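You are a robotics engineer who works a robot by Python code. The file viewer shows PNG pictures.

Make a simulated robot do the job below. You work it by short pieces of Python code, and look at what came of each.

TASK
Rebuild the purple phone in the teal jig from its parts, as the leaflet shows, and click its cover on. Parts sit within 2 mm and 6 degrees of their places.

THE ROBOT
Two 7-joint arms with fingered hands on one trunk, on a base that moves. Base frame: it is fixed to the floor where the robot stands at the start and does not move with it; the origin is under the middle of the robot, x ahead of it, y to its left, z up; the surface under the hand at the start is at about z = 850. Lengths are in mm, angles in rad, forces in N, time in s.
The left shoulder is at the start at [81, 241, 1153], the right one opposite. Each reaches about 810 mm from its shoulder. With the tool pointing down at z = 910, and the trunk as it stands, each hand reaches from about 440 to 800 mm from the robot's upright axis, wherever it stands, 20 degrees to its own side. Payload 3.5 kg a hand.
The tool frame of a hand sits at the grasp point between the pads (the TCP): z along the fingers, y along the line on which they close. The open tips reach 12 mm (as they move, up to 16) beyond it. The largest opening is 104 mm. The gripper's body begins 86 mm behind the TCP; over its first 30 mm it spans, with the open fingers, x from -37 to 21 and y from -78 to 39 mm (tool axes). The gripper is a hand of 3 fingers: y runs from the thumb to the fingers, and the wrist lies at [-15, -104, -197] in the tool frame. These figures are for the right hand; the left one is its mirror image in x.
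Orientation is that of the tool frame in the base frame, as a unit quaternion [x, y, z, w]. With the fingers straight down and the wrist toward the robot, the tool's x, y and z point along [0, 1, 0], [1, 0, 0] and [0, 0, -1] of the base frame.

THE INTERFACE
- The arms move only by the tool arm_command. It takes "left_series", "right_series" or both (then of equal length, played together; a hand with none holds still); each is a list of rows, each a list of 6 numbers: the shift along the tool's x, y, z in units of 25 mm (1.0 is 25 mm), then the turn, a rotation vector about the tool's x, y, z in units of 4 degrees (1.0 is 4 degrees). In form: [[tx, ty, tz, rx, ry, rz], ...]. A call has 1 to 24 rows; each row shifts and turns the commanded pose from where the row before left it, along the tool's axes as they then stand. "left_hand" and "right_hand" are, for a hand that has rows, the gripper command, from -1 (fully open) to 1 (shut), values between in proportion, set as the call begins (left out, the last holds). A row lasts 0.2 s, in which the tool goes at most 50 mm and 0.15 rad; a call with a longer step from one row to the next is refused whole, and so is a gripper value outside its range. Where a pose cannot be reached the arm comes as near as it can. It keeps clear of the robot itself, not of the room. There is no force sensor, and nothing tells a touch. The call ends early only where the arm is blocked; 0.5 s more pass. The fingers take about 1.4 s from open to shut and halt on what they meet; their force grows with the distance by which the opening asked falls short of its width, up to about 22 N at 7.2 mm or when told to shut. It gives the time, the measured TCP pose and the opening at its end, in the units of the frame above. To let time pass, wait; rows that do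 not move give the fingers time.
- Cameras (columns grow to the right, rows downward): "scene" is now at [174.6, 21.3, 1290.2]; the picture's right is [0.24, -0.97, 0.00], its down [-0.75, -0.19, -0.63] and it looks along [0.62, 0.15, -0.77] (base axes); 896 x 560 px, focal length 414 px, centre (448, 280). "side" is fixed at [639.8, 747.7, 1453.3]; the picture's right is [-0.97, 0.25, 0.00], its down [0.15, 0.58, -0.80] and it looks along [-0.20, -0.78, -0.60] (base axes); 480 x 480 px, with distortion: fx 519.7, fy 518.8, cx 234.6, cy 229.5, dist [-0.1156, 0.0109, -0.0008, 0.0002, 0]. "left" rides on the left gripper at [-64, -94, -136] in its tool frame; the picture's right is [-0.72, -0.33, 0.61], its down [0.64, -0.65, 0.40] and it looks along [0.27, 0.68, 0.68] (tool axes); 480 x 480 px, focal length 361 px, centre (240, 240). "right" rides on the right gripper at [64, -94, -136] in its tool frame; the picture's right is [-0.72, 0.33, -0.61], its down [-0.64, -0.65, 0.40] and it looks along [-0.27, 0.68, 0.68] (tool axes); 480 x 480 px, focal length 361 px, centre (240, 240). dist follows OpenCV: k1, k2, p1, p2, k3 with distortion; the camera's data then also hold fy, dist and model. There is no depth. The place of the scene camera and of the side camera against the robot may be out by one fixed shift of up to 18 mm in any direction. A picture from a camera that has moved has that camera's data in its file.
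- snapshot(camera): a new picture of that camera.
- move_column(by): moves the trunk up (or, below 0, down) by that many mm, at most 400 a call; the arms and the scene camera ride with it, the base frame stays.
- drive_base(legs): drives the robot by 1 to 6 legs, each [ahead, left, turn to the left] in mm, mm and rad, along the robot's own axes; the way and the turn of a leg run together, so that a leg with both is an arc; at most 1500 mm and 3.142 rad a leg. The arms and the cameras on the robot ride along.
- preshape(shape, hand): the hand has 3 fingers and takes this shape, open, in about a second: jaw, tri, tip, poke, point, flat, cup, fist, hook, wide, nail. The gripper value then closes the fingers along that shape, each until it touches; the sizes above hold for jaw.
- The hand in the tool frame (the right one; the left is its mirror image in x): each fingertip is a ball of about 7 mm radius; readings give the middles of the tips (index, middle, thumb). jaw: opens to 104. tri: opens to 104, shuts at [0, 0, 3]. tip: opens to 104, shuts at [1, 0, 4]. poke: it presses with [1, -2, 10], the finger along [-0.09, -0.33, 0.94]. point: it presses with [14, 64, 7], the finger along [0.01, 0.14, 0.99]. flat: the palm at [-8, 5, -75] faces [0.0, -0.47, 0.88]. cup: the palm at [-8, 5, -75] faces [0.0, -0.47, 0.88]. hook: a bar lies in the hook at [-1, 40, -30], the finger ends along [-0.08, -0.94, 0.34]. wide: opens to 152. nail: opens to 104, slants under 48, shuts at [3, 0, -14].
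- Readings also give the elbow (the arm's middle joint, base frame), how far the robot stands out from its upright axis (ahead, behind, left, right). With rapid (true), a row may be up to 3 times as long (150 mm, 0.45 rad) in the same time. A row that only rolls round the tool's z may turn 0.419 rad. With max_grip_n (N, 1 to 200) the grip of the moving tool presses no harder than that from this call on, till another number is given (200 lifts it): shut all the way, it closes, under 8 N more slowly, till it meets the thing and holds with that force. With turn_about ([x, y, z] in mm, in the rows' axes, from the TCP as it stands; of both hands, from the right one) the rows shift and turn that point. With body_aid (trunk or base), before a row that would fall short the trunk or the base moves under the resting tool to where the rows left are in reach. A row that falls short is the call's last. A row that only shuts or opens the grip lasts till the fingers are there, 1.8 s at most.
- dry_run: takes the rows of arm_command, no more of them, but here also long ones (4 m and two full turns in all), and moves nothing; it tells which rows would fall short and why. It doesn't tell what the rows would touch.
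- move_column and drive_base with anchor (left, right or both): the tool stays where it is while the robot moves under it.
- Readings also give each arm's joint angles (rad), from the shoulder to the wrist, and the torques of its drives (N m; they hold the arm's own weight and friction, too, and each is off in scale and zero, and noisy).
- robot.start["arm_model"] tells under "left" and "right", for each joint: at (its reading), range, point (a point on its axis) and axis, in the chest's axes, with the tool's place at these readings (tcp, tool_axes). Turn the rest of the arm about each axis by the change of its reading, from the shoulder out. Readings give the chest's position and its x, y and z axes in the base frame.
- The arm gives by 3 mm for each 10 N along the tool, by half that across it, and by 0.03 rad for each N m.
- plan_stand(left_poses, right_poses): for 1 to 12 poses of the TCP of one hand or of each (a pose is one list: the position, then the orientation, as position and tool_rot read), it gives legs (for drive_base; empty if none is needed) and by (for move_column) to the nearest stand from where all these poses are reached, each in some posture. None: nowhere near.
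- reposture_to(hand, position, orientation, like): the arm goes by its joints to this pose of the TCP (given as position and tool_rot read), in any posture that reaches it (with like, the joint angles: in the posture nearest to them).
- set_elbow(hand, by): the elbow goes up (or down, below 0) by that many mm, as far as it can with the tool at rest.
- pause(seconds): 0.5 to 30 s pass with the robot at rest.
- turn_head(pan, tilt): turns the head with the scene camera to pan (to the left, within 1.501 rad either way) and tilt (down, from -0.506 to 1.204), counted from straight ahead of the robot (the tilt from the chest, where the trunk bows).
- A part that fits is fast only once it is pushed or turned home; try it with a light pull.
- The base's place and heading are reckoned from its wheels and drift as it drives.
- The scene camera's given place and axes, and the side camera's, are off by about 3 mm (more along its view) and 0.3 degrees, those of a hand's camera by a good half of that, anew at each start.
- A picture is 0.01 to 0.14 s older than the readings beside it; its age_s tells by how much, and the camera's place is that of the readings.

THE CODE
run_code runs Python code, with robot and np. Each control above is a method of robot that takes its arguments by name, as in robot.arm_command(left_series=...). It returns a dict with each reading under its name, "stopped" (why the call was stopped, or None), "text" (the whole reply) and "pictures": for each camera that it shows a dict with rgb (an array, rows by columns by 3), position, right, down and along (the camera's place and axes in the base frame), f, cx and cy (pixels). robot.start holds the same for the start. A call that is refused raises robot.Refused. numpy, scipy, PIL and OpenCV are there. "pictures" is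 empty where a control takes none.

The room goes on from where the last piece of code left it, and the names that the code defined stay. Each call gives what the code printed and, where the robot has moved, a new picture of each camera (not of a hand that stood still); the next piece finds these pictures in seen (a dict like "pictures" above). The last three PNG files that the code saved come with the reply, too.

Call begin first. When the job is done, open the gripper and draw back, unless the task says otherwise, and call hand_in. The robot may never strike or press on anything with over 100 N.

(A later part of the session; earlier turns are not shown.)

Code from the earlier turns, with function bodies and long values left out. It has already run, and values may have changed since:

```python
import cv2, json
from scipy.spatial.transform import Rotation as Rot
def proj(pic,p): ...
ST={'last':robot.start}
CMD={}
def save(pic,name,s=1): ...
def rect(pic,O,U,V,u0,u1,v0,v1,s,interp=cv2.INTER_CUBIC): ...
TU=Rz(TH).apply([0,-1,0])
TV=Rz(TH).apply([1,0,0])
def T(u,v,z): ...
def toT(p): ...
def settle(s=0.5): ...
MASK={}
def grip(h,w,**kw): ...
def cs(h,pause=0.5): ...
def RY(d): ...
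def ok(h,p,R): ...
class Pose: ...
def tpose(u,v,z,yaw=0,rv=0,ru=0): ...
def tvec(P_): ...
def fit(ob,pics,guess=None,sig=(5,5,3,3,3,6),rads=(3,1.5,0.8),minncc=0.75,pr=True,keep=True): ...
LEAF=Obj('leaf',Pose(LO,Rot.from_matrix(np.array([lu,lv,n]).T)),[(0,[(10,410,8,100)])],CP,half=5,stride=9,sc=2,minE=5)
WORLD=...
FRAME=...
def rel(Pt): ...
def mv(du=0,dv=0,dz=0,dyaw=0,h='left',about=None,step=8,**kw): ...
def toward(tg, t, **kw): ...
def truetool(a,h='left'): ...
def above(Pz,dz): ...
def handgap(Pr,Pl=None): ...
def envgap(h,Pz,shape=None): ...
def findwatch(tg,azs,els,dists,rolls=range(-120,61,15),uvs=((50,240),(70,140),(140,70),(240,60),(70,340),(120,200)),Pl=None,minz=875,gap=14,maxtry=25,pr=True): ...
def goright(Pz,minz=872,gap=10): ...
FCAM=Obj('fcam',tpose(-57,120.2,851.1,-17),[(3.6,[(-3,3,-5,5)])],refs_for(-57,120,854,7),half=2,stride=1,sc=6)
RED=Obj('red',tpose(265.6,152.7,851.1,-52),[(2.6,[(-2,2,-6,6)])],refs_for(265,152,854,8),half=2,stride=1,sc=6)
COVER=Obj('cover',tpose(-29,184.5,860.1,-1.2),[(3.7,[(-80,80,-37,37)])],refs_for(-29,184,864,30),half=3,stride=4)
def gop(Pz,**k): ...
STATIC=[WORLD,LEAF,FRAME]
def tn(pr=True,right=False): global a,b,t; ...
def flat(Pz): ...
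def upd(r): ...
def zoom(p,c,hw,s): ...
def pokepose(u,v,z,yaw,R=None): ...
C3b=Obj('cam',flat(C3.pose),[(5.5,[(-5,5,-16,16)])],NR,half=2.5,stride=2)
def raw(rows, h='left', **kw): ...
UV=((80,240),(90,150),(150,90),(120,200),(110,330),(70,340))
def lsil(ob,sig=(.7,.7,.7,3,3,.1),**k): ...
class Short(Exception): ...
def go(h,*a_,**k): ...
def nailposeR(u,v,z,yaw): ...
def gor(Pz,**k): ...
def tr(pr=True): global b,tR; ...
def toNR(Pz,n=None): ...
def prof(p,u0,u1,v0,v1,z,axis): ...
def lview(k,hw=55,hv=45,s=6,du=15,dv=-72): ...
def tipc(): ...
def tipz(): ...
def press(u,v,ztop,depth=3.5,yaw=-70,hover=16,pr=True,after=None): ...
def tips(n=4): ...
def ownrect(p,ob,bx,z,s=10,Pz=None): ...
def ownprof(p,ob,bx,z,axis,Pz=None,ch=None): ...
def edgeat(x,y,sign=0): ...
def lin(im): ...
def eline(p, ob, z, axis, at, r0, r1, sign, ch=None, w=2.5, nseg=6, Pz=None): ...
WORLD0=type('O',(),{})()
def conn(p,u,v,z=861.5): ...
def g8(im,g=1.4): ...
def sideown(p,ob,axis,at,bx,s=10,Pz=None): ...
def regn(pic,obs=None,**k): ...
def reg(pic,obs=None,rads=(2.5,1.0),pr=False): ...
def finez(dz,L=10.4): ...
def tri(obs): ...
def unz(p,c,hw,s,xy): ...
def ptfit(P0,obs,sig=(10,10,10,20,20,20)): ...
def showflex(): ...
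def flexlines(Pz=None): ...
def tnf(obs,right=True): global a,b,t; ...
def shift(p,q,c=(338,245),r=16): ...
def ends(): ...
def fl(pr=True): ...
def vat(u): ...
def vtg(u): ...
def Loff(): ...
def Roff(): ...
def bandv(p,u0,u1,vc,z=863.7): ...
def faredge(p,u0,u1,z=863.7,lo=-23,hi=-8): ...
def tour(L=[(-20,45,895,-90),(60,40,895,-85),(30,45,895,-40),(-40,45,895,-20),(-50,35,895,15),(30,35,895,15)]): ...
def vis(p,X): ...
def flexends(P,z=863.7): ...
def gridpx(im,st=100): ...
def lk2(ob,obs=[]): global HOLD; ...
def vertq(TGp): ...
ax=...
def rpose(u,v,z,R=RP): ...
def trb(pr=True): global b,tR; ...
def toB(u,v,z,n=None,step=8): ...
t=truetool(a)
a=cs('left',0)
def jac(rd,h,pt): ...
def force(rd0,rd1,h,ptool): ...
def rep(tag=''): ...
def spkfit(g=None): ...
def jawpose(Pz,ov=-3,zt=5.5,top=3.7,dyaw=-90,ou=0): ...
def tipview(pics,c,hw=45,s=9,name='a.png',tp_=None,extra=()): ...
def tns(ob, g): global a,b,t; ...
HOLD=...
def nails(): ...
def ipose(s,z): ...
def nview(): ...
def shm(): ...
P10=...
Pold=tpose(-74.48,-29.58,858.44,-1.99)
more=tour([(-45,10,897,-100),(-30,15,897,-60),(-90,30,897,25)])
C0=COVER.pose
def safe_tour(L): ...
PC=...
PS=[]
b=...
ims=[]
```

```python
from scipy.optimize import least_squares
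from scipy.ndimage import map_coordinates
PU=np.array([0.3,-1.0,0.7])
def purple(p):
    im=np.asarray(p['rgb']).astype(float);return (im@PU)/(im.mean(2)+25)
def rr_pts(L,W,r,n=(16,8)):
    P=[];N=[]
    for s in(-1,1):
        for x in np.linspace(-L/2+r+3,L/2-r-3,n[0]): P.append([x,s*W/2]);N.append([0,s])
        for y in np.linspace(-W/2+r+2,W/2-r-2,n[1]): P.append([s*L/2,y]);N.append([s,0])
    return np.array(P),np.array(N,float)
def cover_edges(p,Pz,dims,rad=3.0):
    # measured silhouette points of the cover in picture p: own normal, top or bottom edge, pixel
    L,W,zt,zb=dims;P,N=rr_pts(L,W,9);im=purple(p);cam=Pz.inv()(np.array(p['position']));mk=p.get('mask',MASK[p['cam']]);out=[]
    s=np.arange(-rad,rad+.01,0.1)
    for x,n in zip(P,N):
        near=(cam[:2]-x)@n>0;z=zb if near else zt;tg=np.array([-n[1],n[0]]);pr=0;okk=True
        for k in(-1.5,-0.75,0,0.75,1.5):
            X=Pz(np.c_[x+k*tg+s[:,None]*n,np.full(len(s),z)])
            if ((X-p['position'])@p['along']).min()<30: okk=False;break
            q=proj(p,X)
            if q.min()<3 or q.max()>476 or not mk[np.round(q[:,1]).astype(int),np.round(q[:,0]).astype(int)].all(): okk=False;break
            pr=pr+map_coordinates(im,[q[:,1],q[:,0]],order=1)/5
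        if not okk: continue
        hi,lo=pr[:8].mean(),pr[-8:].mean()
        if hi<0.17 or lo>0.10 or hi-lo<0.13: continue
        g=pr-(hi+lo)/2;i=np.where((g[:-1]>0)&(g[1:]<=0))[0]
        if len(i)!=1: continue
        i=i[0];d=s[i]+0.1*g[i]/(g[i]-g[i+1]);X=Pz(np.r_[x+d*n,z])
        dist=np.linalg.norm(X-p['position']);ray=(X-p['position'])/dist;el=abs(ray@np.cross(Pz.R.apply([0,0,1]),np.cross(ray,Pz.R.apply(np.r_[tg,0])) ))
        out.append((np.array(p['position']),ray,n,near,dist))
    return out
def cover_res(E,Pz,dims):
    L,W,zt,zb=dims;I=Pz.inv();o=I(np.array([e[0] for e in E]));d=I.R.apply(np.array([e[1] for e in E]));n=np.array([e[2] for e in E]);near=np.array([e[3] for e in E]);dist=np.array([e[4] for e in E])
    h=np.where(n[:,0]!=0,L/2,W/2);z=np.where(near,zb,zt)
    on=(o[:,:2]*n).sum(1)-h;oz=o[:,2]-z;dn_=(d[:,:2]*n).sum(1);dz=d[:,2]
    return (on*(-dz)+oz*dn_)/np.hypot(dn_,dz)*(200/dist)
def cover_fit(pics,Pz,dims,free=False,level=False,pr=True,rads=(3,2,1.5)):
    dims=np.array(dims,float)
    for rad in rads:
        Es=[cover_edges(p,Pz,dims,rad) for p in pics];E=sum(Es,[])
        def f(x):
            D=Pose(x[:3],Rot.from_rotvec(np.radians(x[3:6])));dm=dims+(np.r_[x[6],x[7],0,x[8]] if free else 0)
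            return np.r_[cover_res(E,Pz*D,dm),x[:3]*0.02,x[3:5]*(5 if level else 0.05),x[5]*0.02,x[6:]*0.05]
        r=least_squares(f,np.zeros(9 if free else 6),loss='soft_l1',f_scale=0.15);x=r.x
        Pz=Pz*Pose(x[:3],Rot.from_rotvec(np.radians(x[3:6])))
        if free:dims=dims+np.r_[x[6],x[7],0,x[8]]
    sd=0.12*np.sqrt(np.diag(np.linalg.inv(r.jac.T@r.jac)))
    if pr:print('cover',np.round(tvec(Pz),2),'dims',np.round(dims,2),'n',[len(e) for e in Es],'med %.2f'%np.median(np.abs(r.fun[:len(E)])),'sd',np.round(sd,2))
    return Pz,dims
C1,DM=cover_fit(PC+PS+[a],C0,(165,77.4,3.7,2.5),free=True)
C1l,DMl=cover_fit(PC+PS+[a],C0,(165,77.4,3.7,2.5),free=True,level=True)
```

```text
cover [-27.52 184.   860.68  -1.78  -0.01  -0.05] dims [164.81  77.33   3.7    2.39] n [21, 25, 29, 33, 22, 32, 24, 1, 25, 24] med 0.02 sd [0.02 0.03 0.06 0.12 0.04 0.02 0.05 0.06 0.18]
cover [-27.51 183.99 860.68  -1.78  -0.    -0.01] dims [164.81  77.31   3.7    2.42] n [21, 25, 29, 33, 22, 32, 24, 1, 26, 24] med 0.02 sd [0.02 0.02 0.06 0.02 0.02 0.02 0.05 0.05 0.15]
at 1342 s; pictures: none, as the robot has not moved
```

```python
COV=C1l;DM=DMl
def lipview(p,c,inset,zl,hw=30,s=14,Pz=None,gain=2.0):
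    Pz=Pz or COV;L,W=DM[:2]
    im,M=zoom(p,Pz(c),hw,s);im=np.ascontiguousarray((255*(im/255.)**0.55).astype(np.uint8))
    def ln(A,B,col):
        q=proj(p,Pz(np.array([A,B],float)))@M[:,:2].T+M[:,2];cv2.line(im,*[tuple(np.round(x).astype(int)) for x in q],col,1,cv2.LINE_AA)
    for sg in(-1,1):
        ln([-60,sg*(W/2-inset),zl],[70,sg*(W/2-inset),zl],(0,255,0))
    ln([L/2-inset,-26,zl],[L/2-inset,26,zl],(0,255,0))
    return im[int(hw*s*0.5):int(hw*s*1.5)]
ims=[np.hstack([lipview(PS[0],[70,-37,2],2.2,0.0),lipview(PS[0],[80,30,2],2.2,0.0)]),np.hstack([lipview(PS[1],[80,-30,2],2.2,0.0),lipview(PS[1],[80,30,2],2.2,0.0)])]
save(np.vstack(ims),'a.png')
```

```text
at 1342 s; pictures: a.png
```

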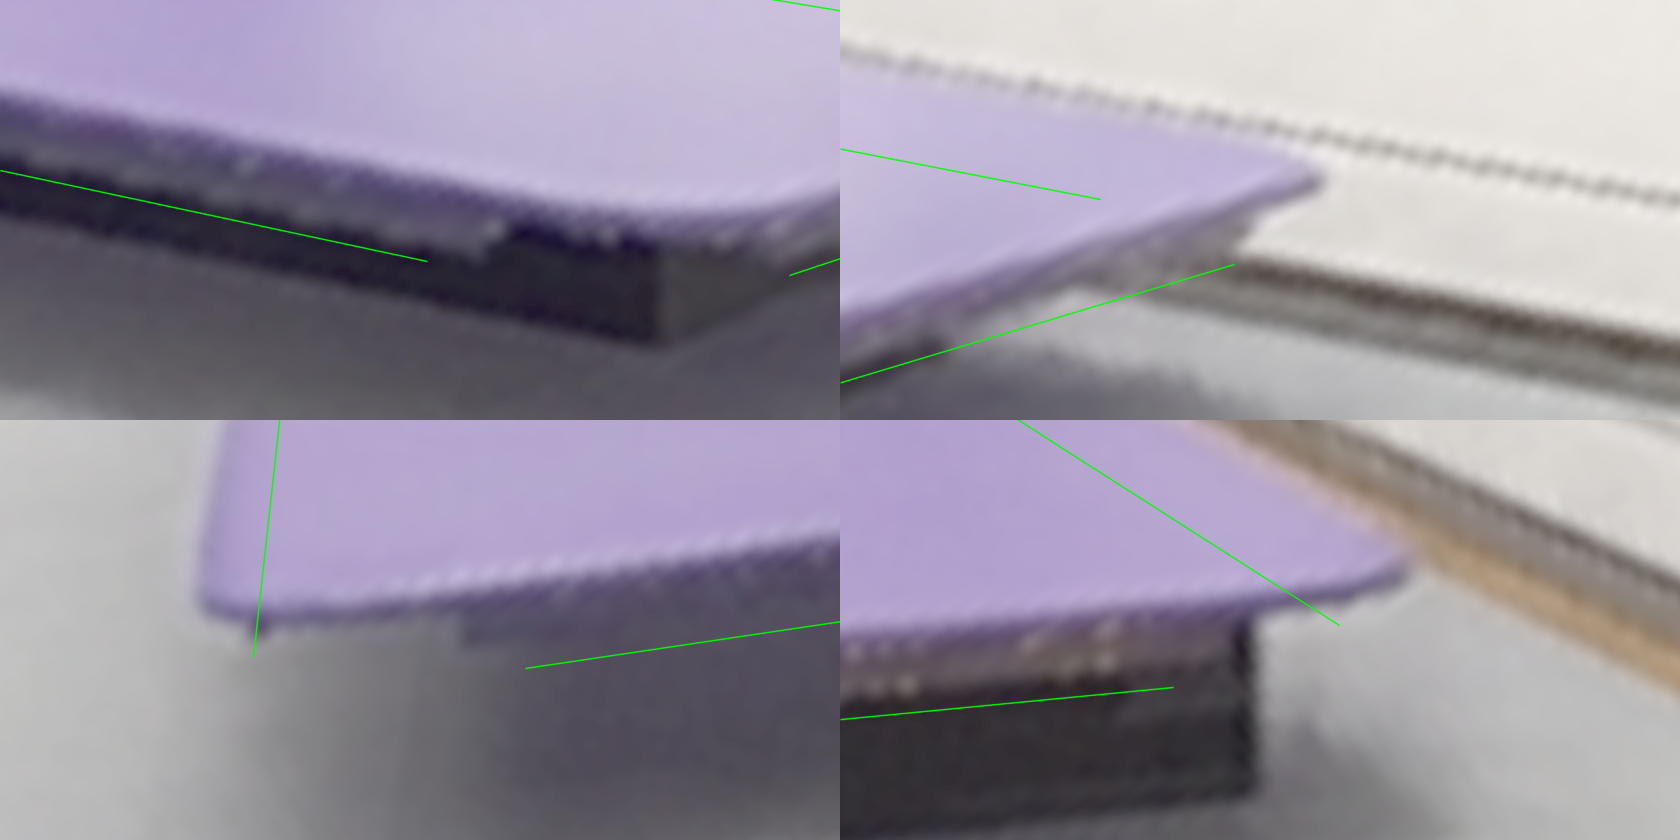

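```python
print([o.name for o in STATIC])
F0=FRAME.pose
f=fit(FRAME,P10+more,guess=F0,keep=False);print(tvec(F0));FRAME.pose=F0
TE=np.array([1.0,-0.5,-0.5])  # grey against teal
def prof(p,bx,z,axis,ch=None): return ownprof(p,WORLD0,bx,z,axis,None,ch)
import matplotlib
matplotlib.use('Agg')
import matplotlib.pyplot as plt
fig,ax=plt.subplots(2,2,figsize=(16,9))
for p in P10+more:
    c=toT(p['position']);lab='%.0f,%.0f'%(c[0],c[1])
    for k,(bx,axis,pt) in enumerate((((25,45,28,38),'v',(35,33)),((25,45,-48,-38),'v',(35,-43)),((-88,-78,-20,10),'u',(-83,-5)),((75,85,-20,10),'u',(80,-5)))):
        if all(vis(p,T(u_,v_,865.2)) for u_ in bx[:2] for v_ in bx[2:]):
            x,y=prof(p,bx,865.2,axis);ax.flat[k].plot(x,y,label=lab)
for k in range(4):ax.flat[k].legend(fontsize=8);ax.flat[k].grid()
plt.tight_layout();plt.savefig('a.png',dpi=100);plt.close()
```

```text
['world', 'leaf', 'frame']
frame u -0.93 v -8.10 z 866.76 yaw 0.38 rotV -3.56 rotU 13.88 | n [45, 29, 63, 74, 53, 47, 30, 52, 60, 54, 6] inl 263 med 0.29 sd [0.11 0.04 0.14 0.49 0.23 0.1 ]
[ -1.43  -5.27 855.89  -0.    -0.03   0.06]
Traceback (most recent call last):
  File "code254", line 6, in <module>
    import matplotlib
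ModuleNotFoundError: No module named 'matplotlib'
at 1342 s; pictures: none, as the robot has not moved
```

```python
print(tvec(FRAME.pose))
def plot(curves,w=800,h=420,xs=1):
    im=np.full((h,w,3),255,np.uint8)
    if not curves: return im
    x0=min(c[0].min() for c in curves);x1=max(c[0].max() for c in curves);y0=min(c[1].min() for c in curves);y1=max(c[1].max() for c in curves)
    for g in np.arange(np.ceil(x0),x1,xs):
        X=int((g-x0)/(x1-x0)*(w-1));cv2.line(im,(X,0),(X,h),(215,215,215),1);cv2.putText(im,'%g'%g,(X+2,h-4),0,0.45,(0,0,0),1)
    cols=[(200,0,0),(0,150,0),(0,0,220),(200,120,0),(150,0,150),(0,150,150),(0,0,0),(120,120,120),(250,80,160),(100,60,0),(90,200,250)]
    for i,c in enumerate(curves):
        P=np.c_[(c[0]-x0)/(x1-x0)*(w-1),(h-25)-(c[1]-y0)/(y1-y0)*(h-35)];cv2.polylines(im,[np.round(P).astype(np.int32)],False,cols[i%11],1,cv2.LINE_AA)
        if len(c)>2:cv2.putText(im,c[2],(4,14+14*i),0,0.45,cols[i%11],1)
    return im
cur=[[],[],[],[]]
for p in P10+more:
    c=toT(p['position']);lab='%.0f,%.0f'%(c[0],c[1])
    for k,(bx,axis) in enumerate((((25,45,28,38),'v'),((25,45,-48,-38),'v'),((-88,-78,-20,10),'u'),((75,85,-20,10),'u'))):
        if all(vis(p,T(u_,v_,865.2)) for u_ in bx[:2] for v_ in bx[2:]):
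            x,y=prof(p,bx,865.2,axis);cur[k].append((x[:len(y)],y[:len(x)],lab))
save(np.vstack([np.hstack([plot(cur[0]),plot(cur[1])]),np.hstack([plot(cur[2]),plot(cur[3])])]),'a.png')
for p in (P10[0],P10[3],P10[5],P10[7]):
    q=reg(p,obs=[WORLD,LEAF]);print(q['inl'],p['inl'],np.round(toT(truetool(q).p)-toT(truetool(p).p),2))
```

```text
[ -1.43  -5.27 855.89  -0.    -0.03   0.06]
546 551 [-0.02  0.04 -0.04]
396 415 [ 0.25 -0.07 -0.02]
371 372 [-0.03 -0.   -0.01]
491 493 [-0.01 -0.   -0.  ]
at 1342 s; pictures: a.png
```

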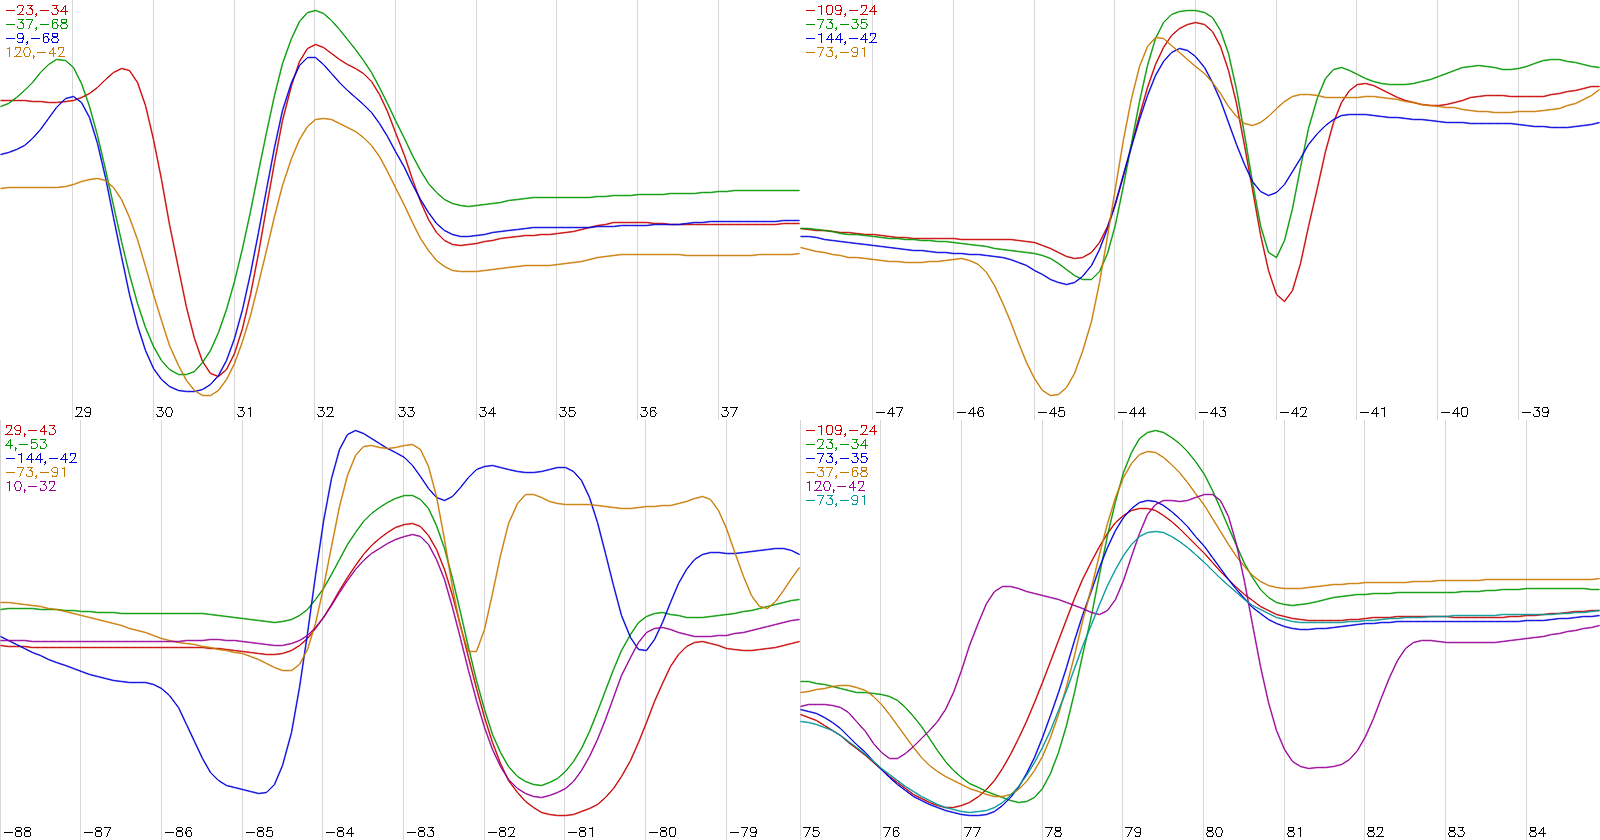

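```python
for p in P10+more:
    o=[]
    for v0,sg in ((33.1,-1),(-43.9,1)):
        xs=[];ys=[]
        for u0 in (-70,-55,-40,25,40,55):
            if all(vis(p,T(u_,v0,865.2)) for u_ in(u0,u0+12)):
                x,y=prof(p,(u0,u0+12,v0-0.9,v0+0.9),865.2,'v');n_=min(len(x),len(y));xs.append(u0+6);ys.append(edgeat(x[:n_],y[:n_],sg))
        if len(xs)>3: k=np.polyfit(xs,ys,1);o.append((v0,len(xs),round(np.polyval(k,-1.7),2),round(np.degrees(k[0]),2)))
    if o:print(np.round(toT(p['position'])),o)
TGC=tpose(-1.7,-5.4,862.7,0)
gop(pokepose(-60,110,935,-2))
r=upd(robot.preshape(shape='jaw',hand='left'));settle(0.5);print(ST['last']['left_fingertips'],ST['last']['left_grip_width'])
grip('left',86,max_grip_n=20);settle(0.5);grip('left',76);settle(0.5);print(np.round(tips(8),1))
```

```text
[-109.  -24. 1037.] [(-43.9, 4, np.float64(-43.76), np.float64(-0.05))]
[ -37.  -68. 1039.] [(33.1, 6, np.float64(33.02), np.float64(-0.11))]
[  -9.  -68. 1039.] [(33.1, 6, np.float64(33.09), np.float64(-0.02))]
[ 120.  -42. 1039.] [(33.1, 6, np.float64(33.07), np.float64(0.04))]
[-144.  -42. 1039.] [(-43.9, 6, np.float64(-43.82), np.float64(-0.05))]
[ -73.  -91. 1041.] [(-43.9, 6, np.float64(-44.0), np.float64(-0.08))]
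[[-6.6, 58.6, 3.1], [10.7, 59.0, 4.0], [1.2, -59.2, 2.2]] 103.7
[ -5.8  44.5   4.4  10.5  45.5   4.3   0.  -45.9   2.6  77.6]
at 1353 s; pictures: scene, left, side
```

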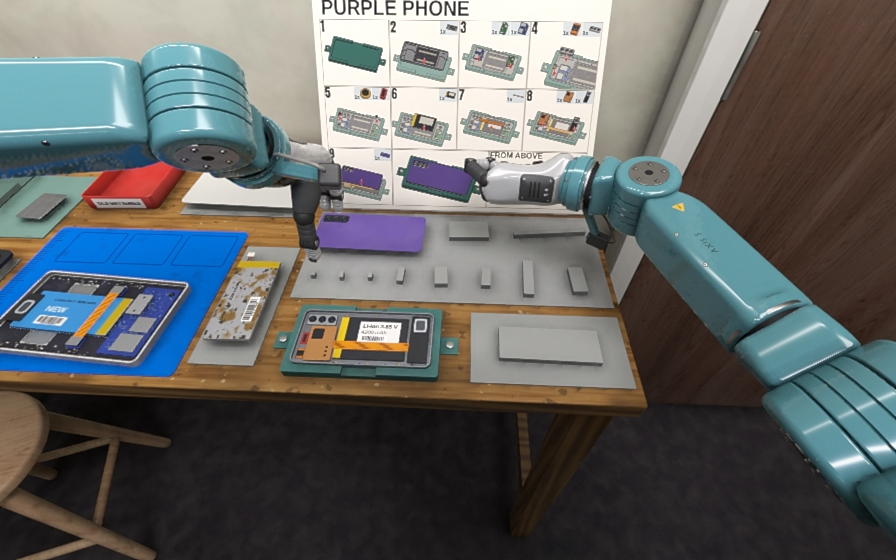

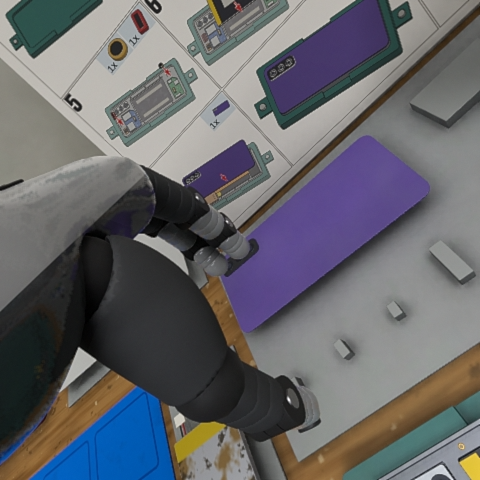

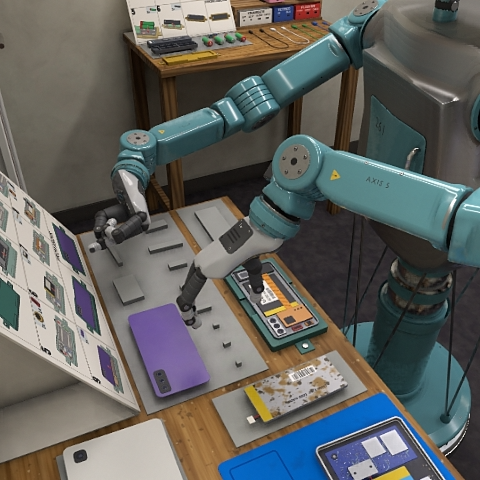

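```python
grip('left',86)
Rg=RY(tvec(COV)[3])*Rot.from_rotvec([np.radians(-1.1),0,0])
G=Pose(COV([1.5,0,3.1])-Rg.apply([0,0.0,3.6]),Rg)
print(rel(G),ok('left',G.p,G.R),envgap('left',G),handgap(Pose(*CMD['right']),G))
def cl(right=True,guess=None,pr=True,held=False):
    global COVn,HOLD
    tn(False,right)
    COVn,_=cover_fit([a,b] if right else [a],guess or (t*HOLD if held else COV),DM,pr=pr)
    if held: HOLD=t.inv()*COVn
    if pr:print('   tool',rel(t),'inl',a['inl'],'mid in tool',np.round((t.inv()*COVn)([1.5,0,3.1]),2),'w',ST['last']['left_grip_width'])
gop(above(G,30));cl()
toward(above(G,13),t);cl()
ex=[(t(np.array([[x,-60,z],[x,60,z]],float)),col) for x,z,col in((0,3.6,(0,255,0)),(0,12.5,(255,0,0)))]
tipview((b,),t.p,hw=90,s=8,extra=ex)
```

```text
[-26.02 183.88 867.38  -1.78   0.     1.1 ] ok (np.float64(11.181826257295292), np.float64(853.395371449857)) 90.651871854244
cover [-27.5  184.01 860.91  -1.79  -0.04  -0.15] dims [164.81  77.31   3.7    2.42] n [28, 24] med 0.03 sd [0.04 0.04 0.06 0.09 0.07 0.04]
   tool [-25.25 178.74 895.98  -1.17  -0.12   1.33] inl 279 mid in tool [ 0.93  4.47 32.08] w 87.1
cover [-27.5  184.02 860.9   -1.76  -0.04  -0.17] dims [164.81  77.31   3.7    2.42] n [29, 23] med 0.03 sd [0.04 0.04 0.05 0.09 0.06 0.04]
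   tool [-25.7  183.91 880.51  -1.66  -0.14   0.79] inl 254 mid in tool [ 0.35 -0.16 16.5 ] w 87.1
at 1356 s; pictures: scene, left, side, a.png
```

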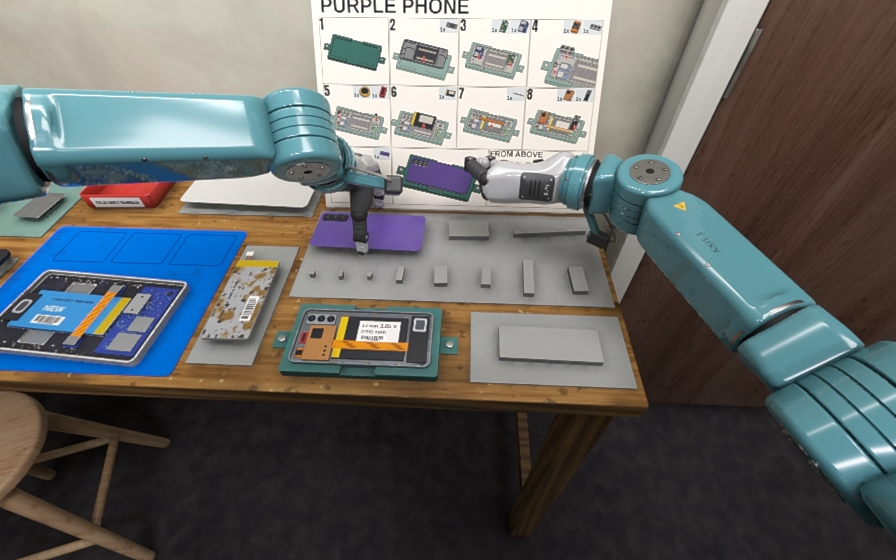

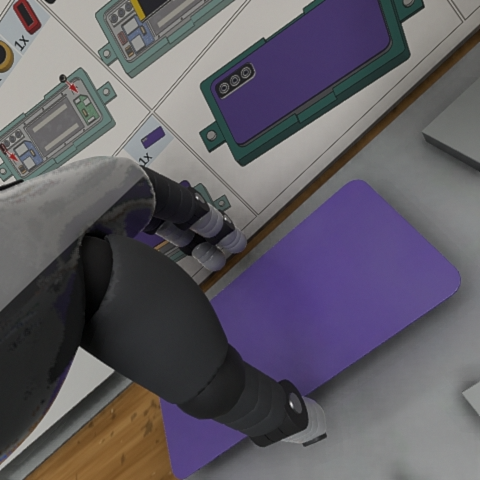

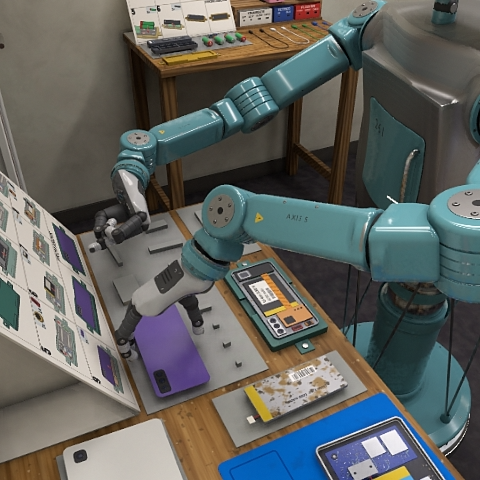

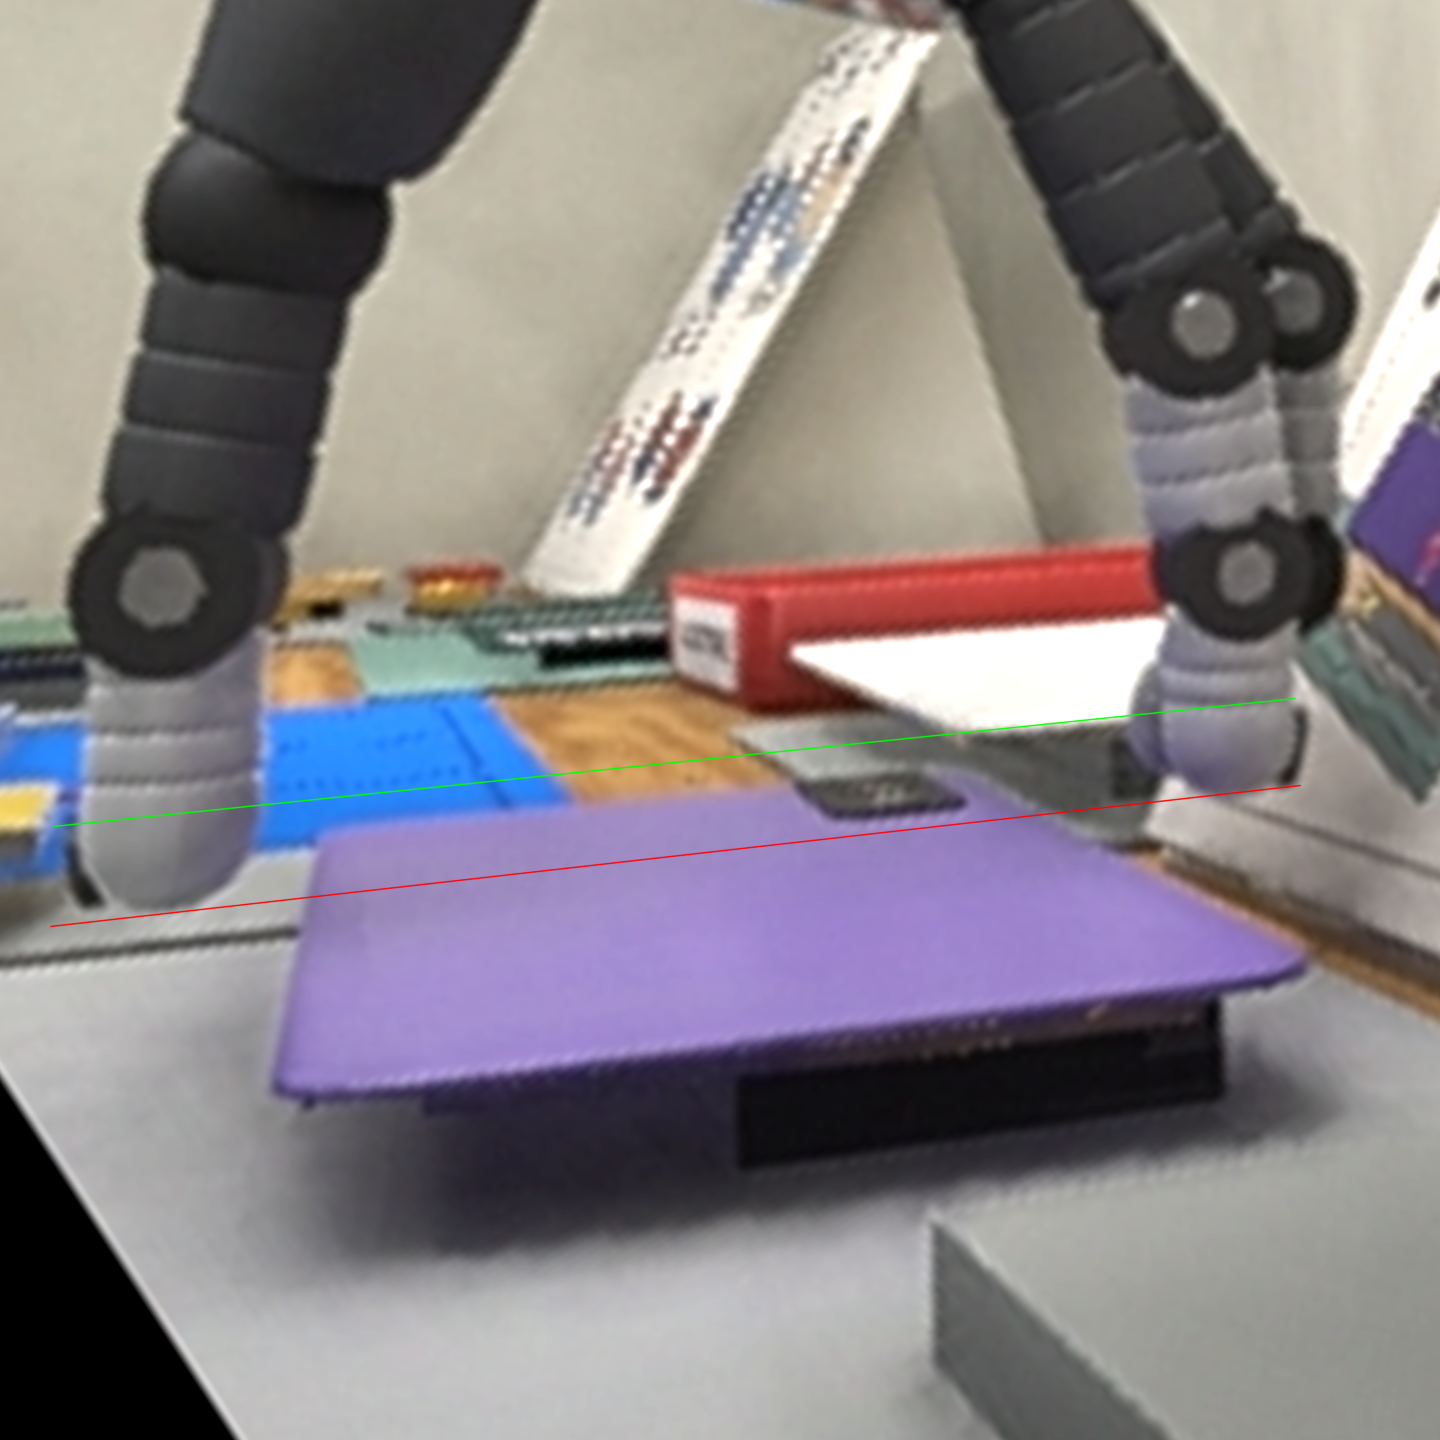

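```python
G=Pose(COVn([1.5,0,3.1])-Rg.apply([0,0.0,3.1]),Rg)
toward(G,t,n=4);cl()
e=(t.inv()*COVn)([1.5,0,3.1])
if abs(e[2]-3.1)>0.6 or abs(e[1])>0.9:
    toward(G,t,n=1);cl();e=(t.inv()*COVn)([1.5,0,3.1])
if abs(e[2]-3.1)<0.75:
    r=upd(robot.arm_command(left_series=[[0.]*6],left_hand=1.0,max_grip_n=8));settle(0.5)
    print(ST['last']['left_grip_width'],ST['last']['left_fingertips'])
    cl();HOLD=t.inv()*COVn
    if ST['last']['left_grip_width']>72:
        mv(dz=3.1,n=2);cl(held=True)
        settle(4);cl(held=True)
tipview((a,b),t.p,hw=90,s=5)
```

```text
cover [-27.5  184.02 860.94  -1.76  -0.08  -0.3 ] dims [164.81  77.31   3.7    2.42] n [29, 16] med 0.03 sd [0.04 0.04 0.05 0.09 0.06 0.04]
   tool [-26.64 183.68 866.81  -1.66  -0.12   1.27] inl 262 mid in tool [-0.62  0.26  2.78] w 87.1
67.3 [[-5.6, 39.7, 4.1], [11.8, 38.5, 4.1], [0.2, -40.5, 2.6]]
cover [-25.82 187.24 866.88  -4.61  -0.47   6.4 ] dims [164.81  77.31   3.7    2.42] n [21, 7] med 0.03 sd [0.05 0.06 0.44 0.77 0.12 0.05]
   tool [-26.71 184.09 866.83  -1.66  -0.11   1.3 ] inl 250 mid in tool [-2.26  2.82 -3.07] w 64.5
at 1360 s; pictures: scene, left, side, a.png
```

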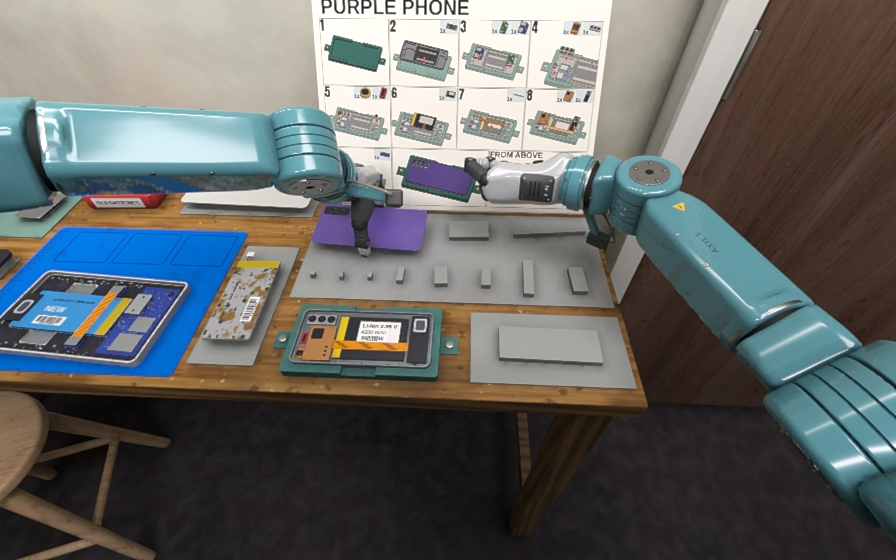

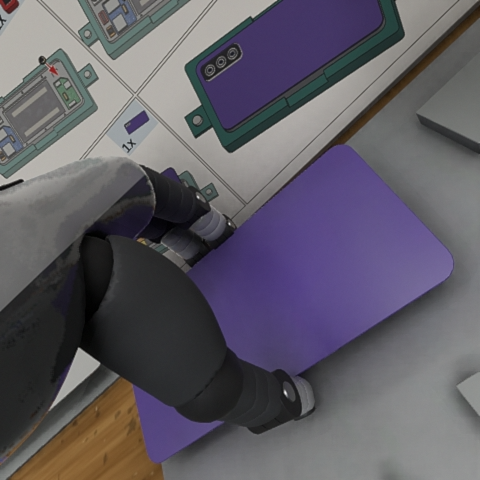

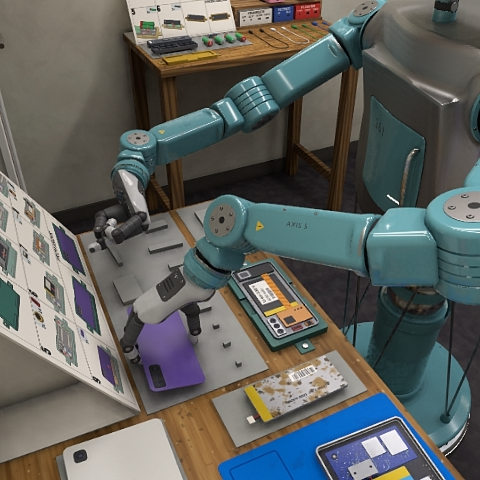

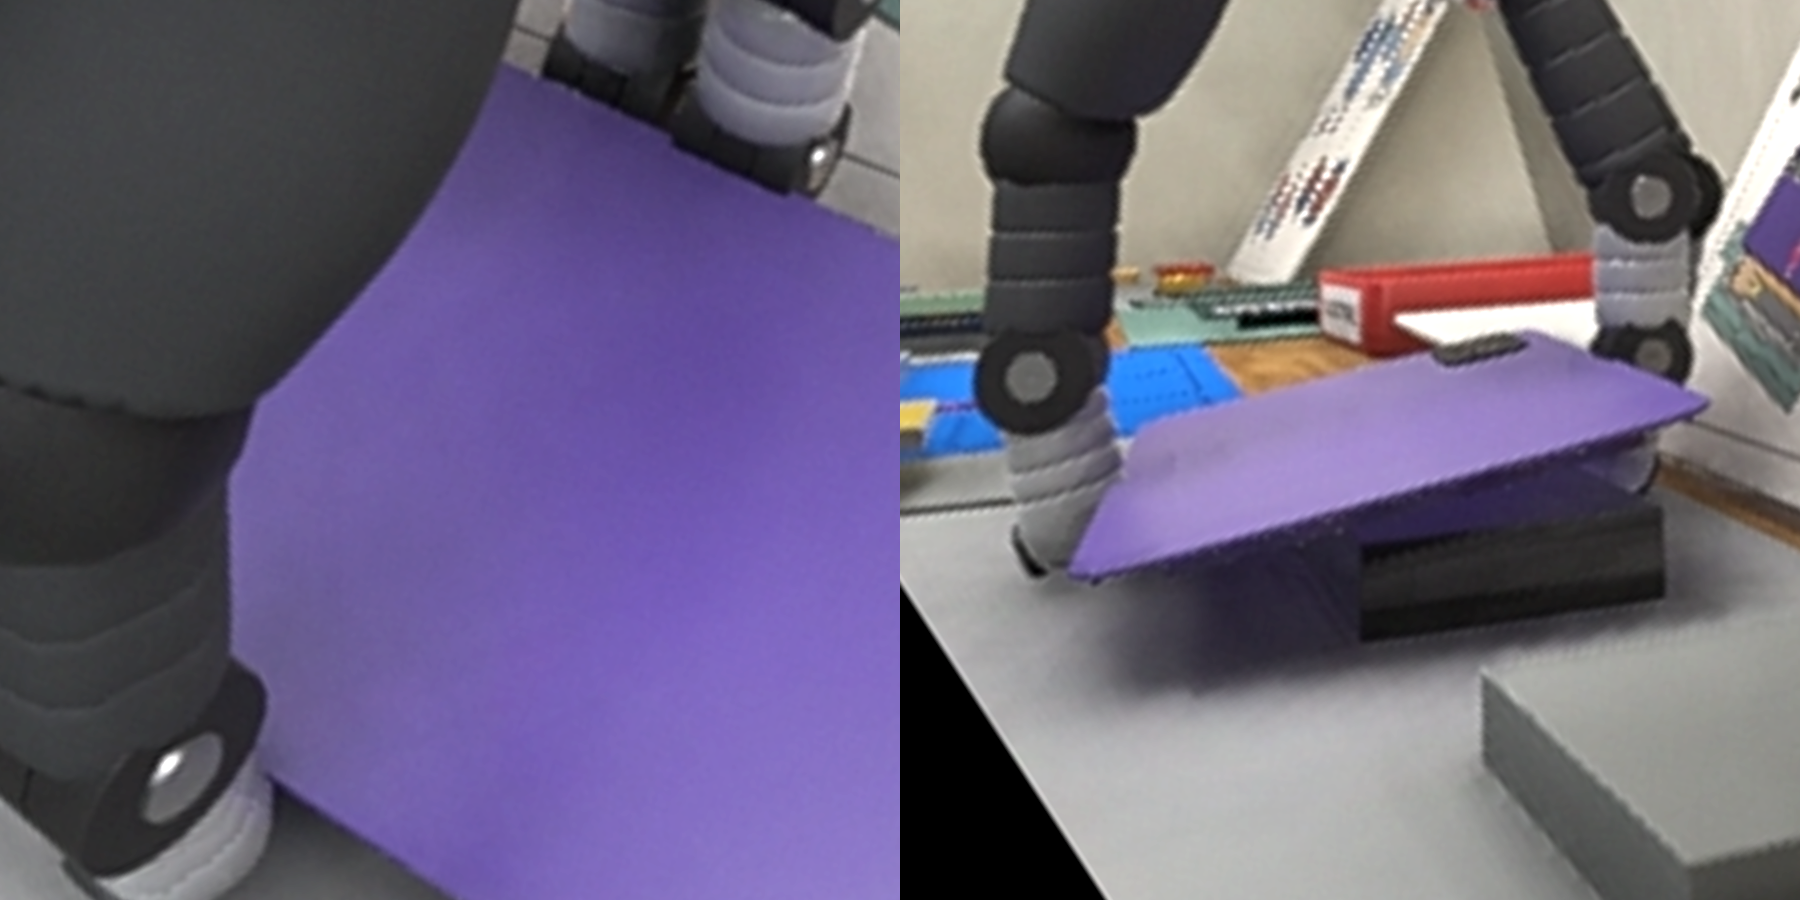

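```python
for w in (70,74,78,86):
    grip('left',w);settle(0.5);print(w,ST['last']['left_grip_width'],ST['last']['left_fingertips'])
tn(False,True)
COVn,_=cover_fit([a,b],COV,DM,rads=(6,4,3,2,1.5))
tipview((a,b),t.p,hw=90,s=5)
```

```text
70 69.5 [[-5.9, 42.2, 3.1], [11.1, 38.7, 4.0], [0.4, -44.2, 3.3]]
74 73.4 [[-6.2, 44.0, 3.4], [10.9, 43.9, 4.3], [0.0, -44.7, 2.7]]
78 77.4 [[-6.8, 46.4, 4.5], [10.7, 45.9, 4.2], [0.4, -47.0, 3.6]]
86 85.3 [[-6.3, 49.3, 4.0], [11.0, 50.0, 4.6], [-0.1, -50.7, 2.6]]
cover [-25.97 186.42 860.96  -4.15  -0.09  -0.28] dims [164.81  77.31   3.7    2.42] n [29, 17] med 0.02 sd [0.04 0.03 0.05 0.08 0.05 0.04]
at 1365 s; pictures: scene, left, side, a.png
```

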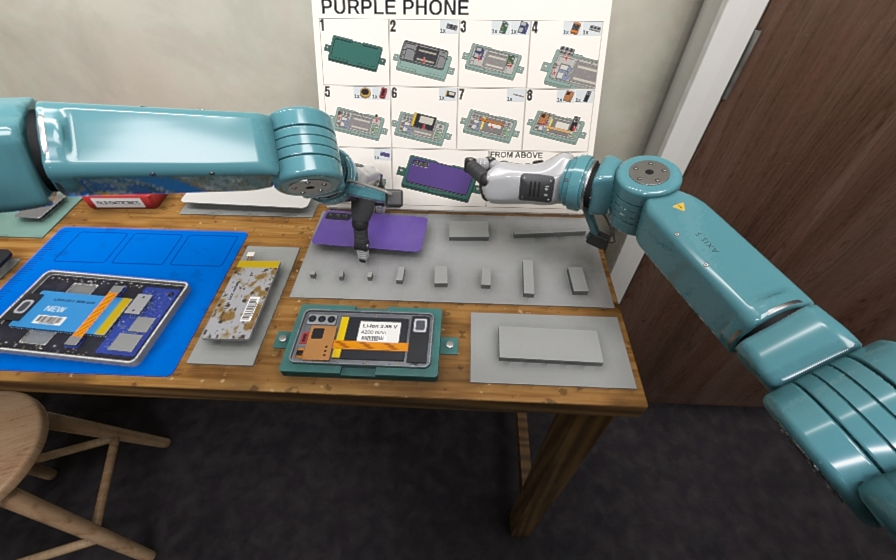

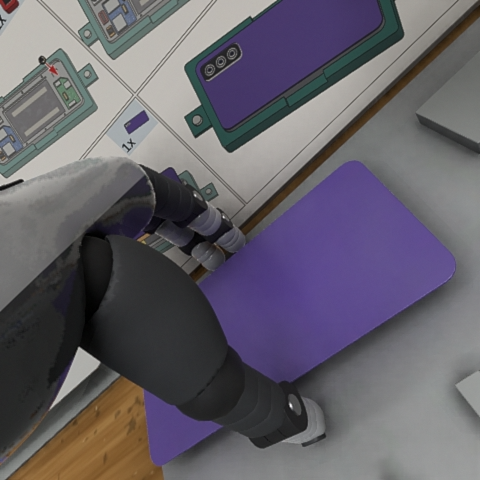

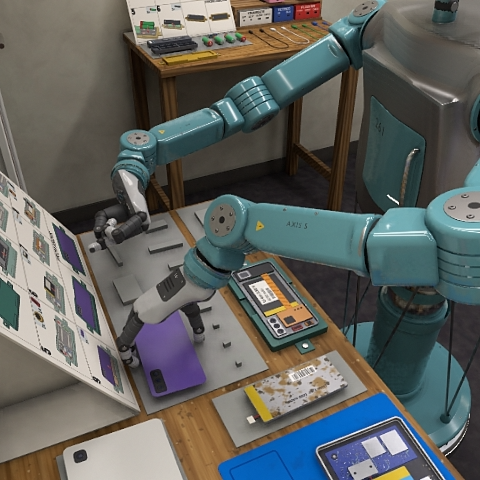

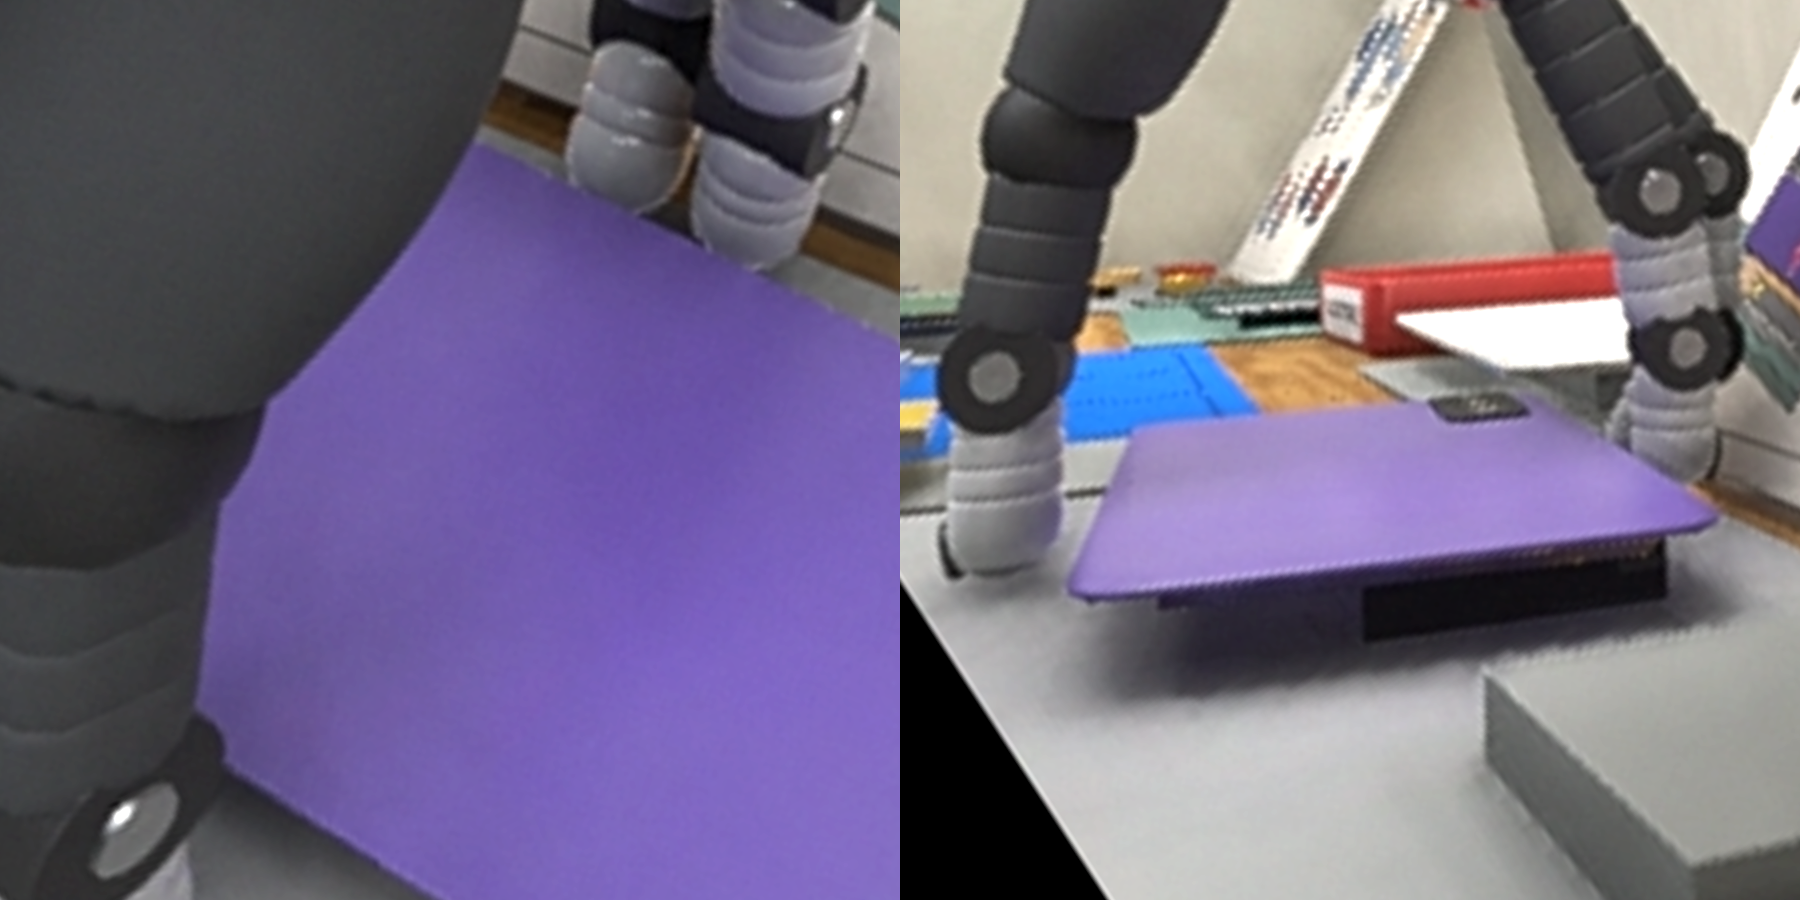

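```python
COV=flat(COVn) if False else tpose(*tvec(COVn)[:2],860.85,tvec(COVn)[3])
Rg=RY(tvec(COV)[3])*Rot.from_rotvec([np.radians(-1.1),0,0])
G=Pose(COV([1.5,0,3.1])-Rg.apply([0,-0.2,4.45]),Rg)
print(rel(G),envgap('left',G))
toward(G,t,n=2);cl()
for k in range(2):
    e=(t.inv()*COVn)([1.5,0,3.1])
    if abs(e[2]-4.45)>0.3:
        if abs(e[2]-4.45)>0.8: raw([[0,0,1.04*np.sign(e[2]-4.45),0,0,0]])
        else: finez(4.45-e[2])
        cl()
print('thumb side',np.round((t.inv()*COVn)([1.5,-38.6,3.1]),2),'finger side',np.round((t.inv()*COVn)([1.5,38.6,3.1]),2))
```

```text
[-24.47 186.42 868.4   -4.15   0.     1.1 ] (np.float64(10.413930793203157), np.float64(854.431221813512))
cover [-25.95 186.39 860.89  -4.12  -0.05  -0.2 ] dims [164.81  77.31   3.7    2.42] n [29, 17] med 0.03 sd [0.04 0.04 0.05 0.08 0.05 0.04]
   tool [-24.6  186.25 868.31  -4.03   0.44   1.28] inl 205 mid in tool [-0.17 -0.04  4.31] w 85.3
thumb side [ -0.11 -38.63   3.31] finger side [-0.23 38.54  5.31]
at 1366 s; pictures: scene, side
```

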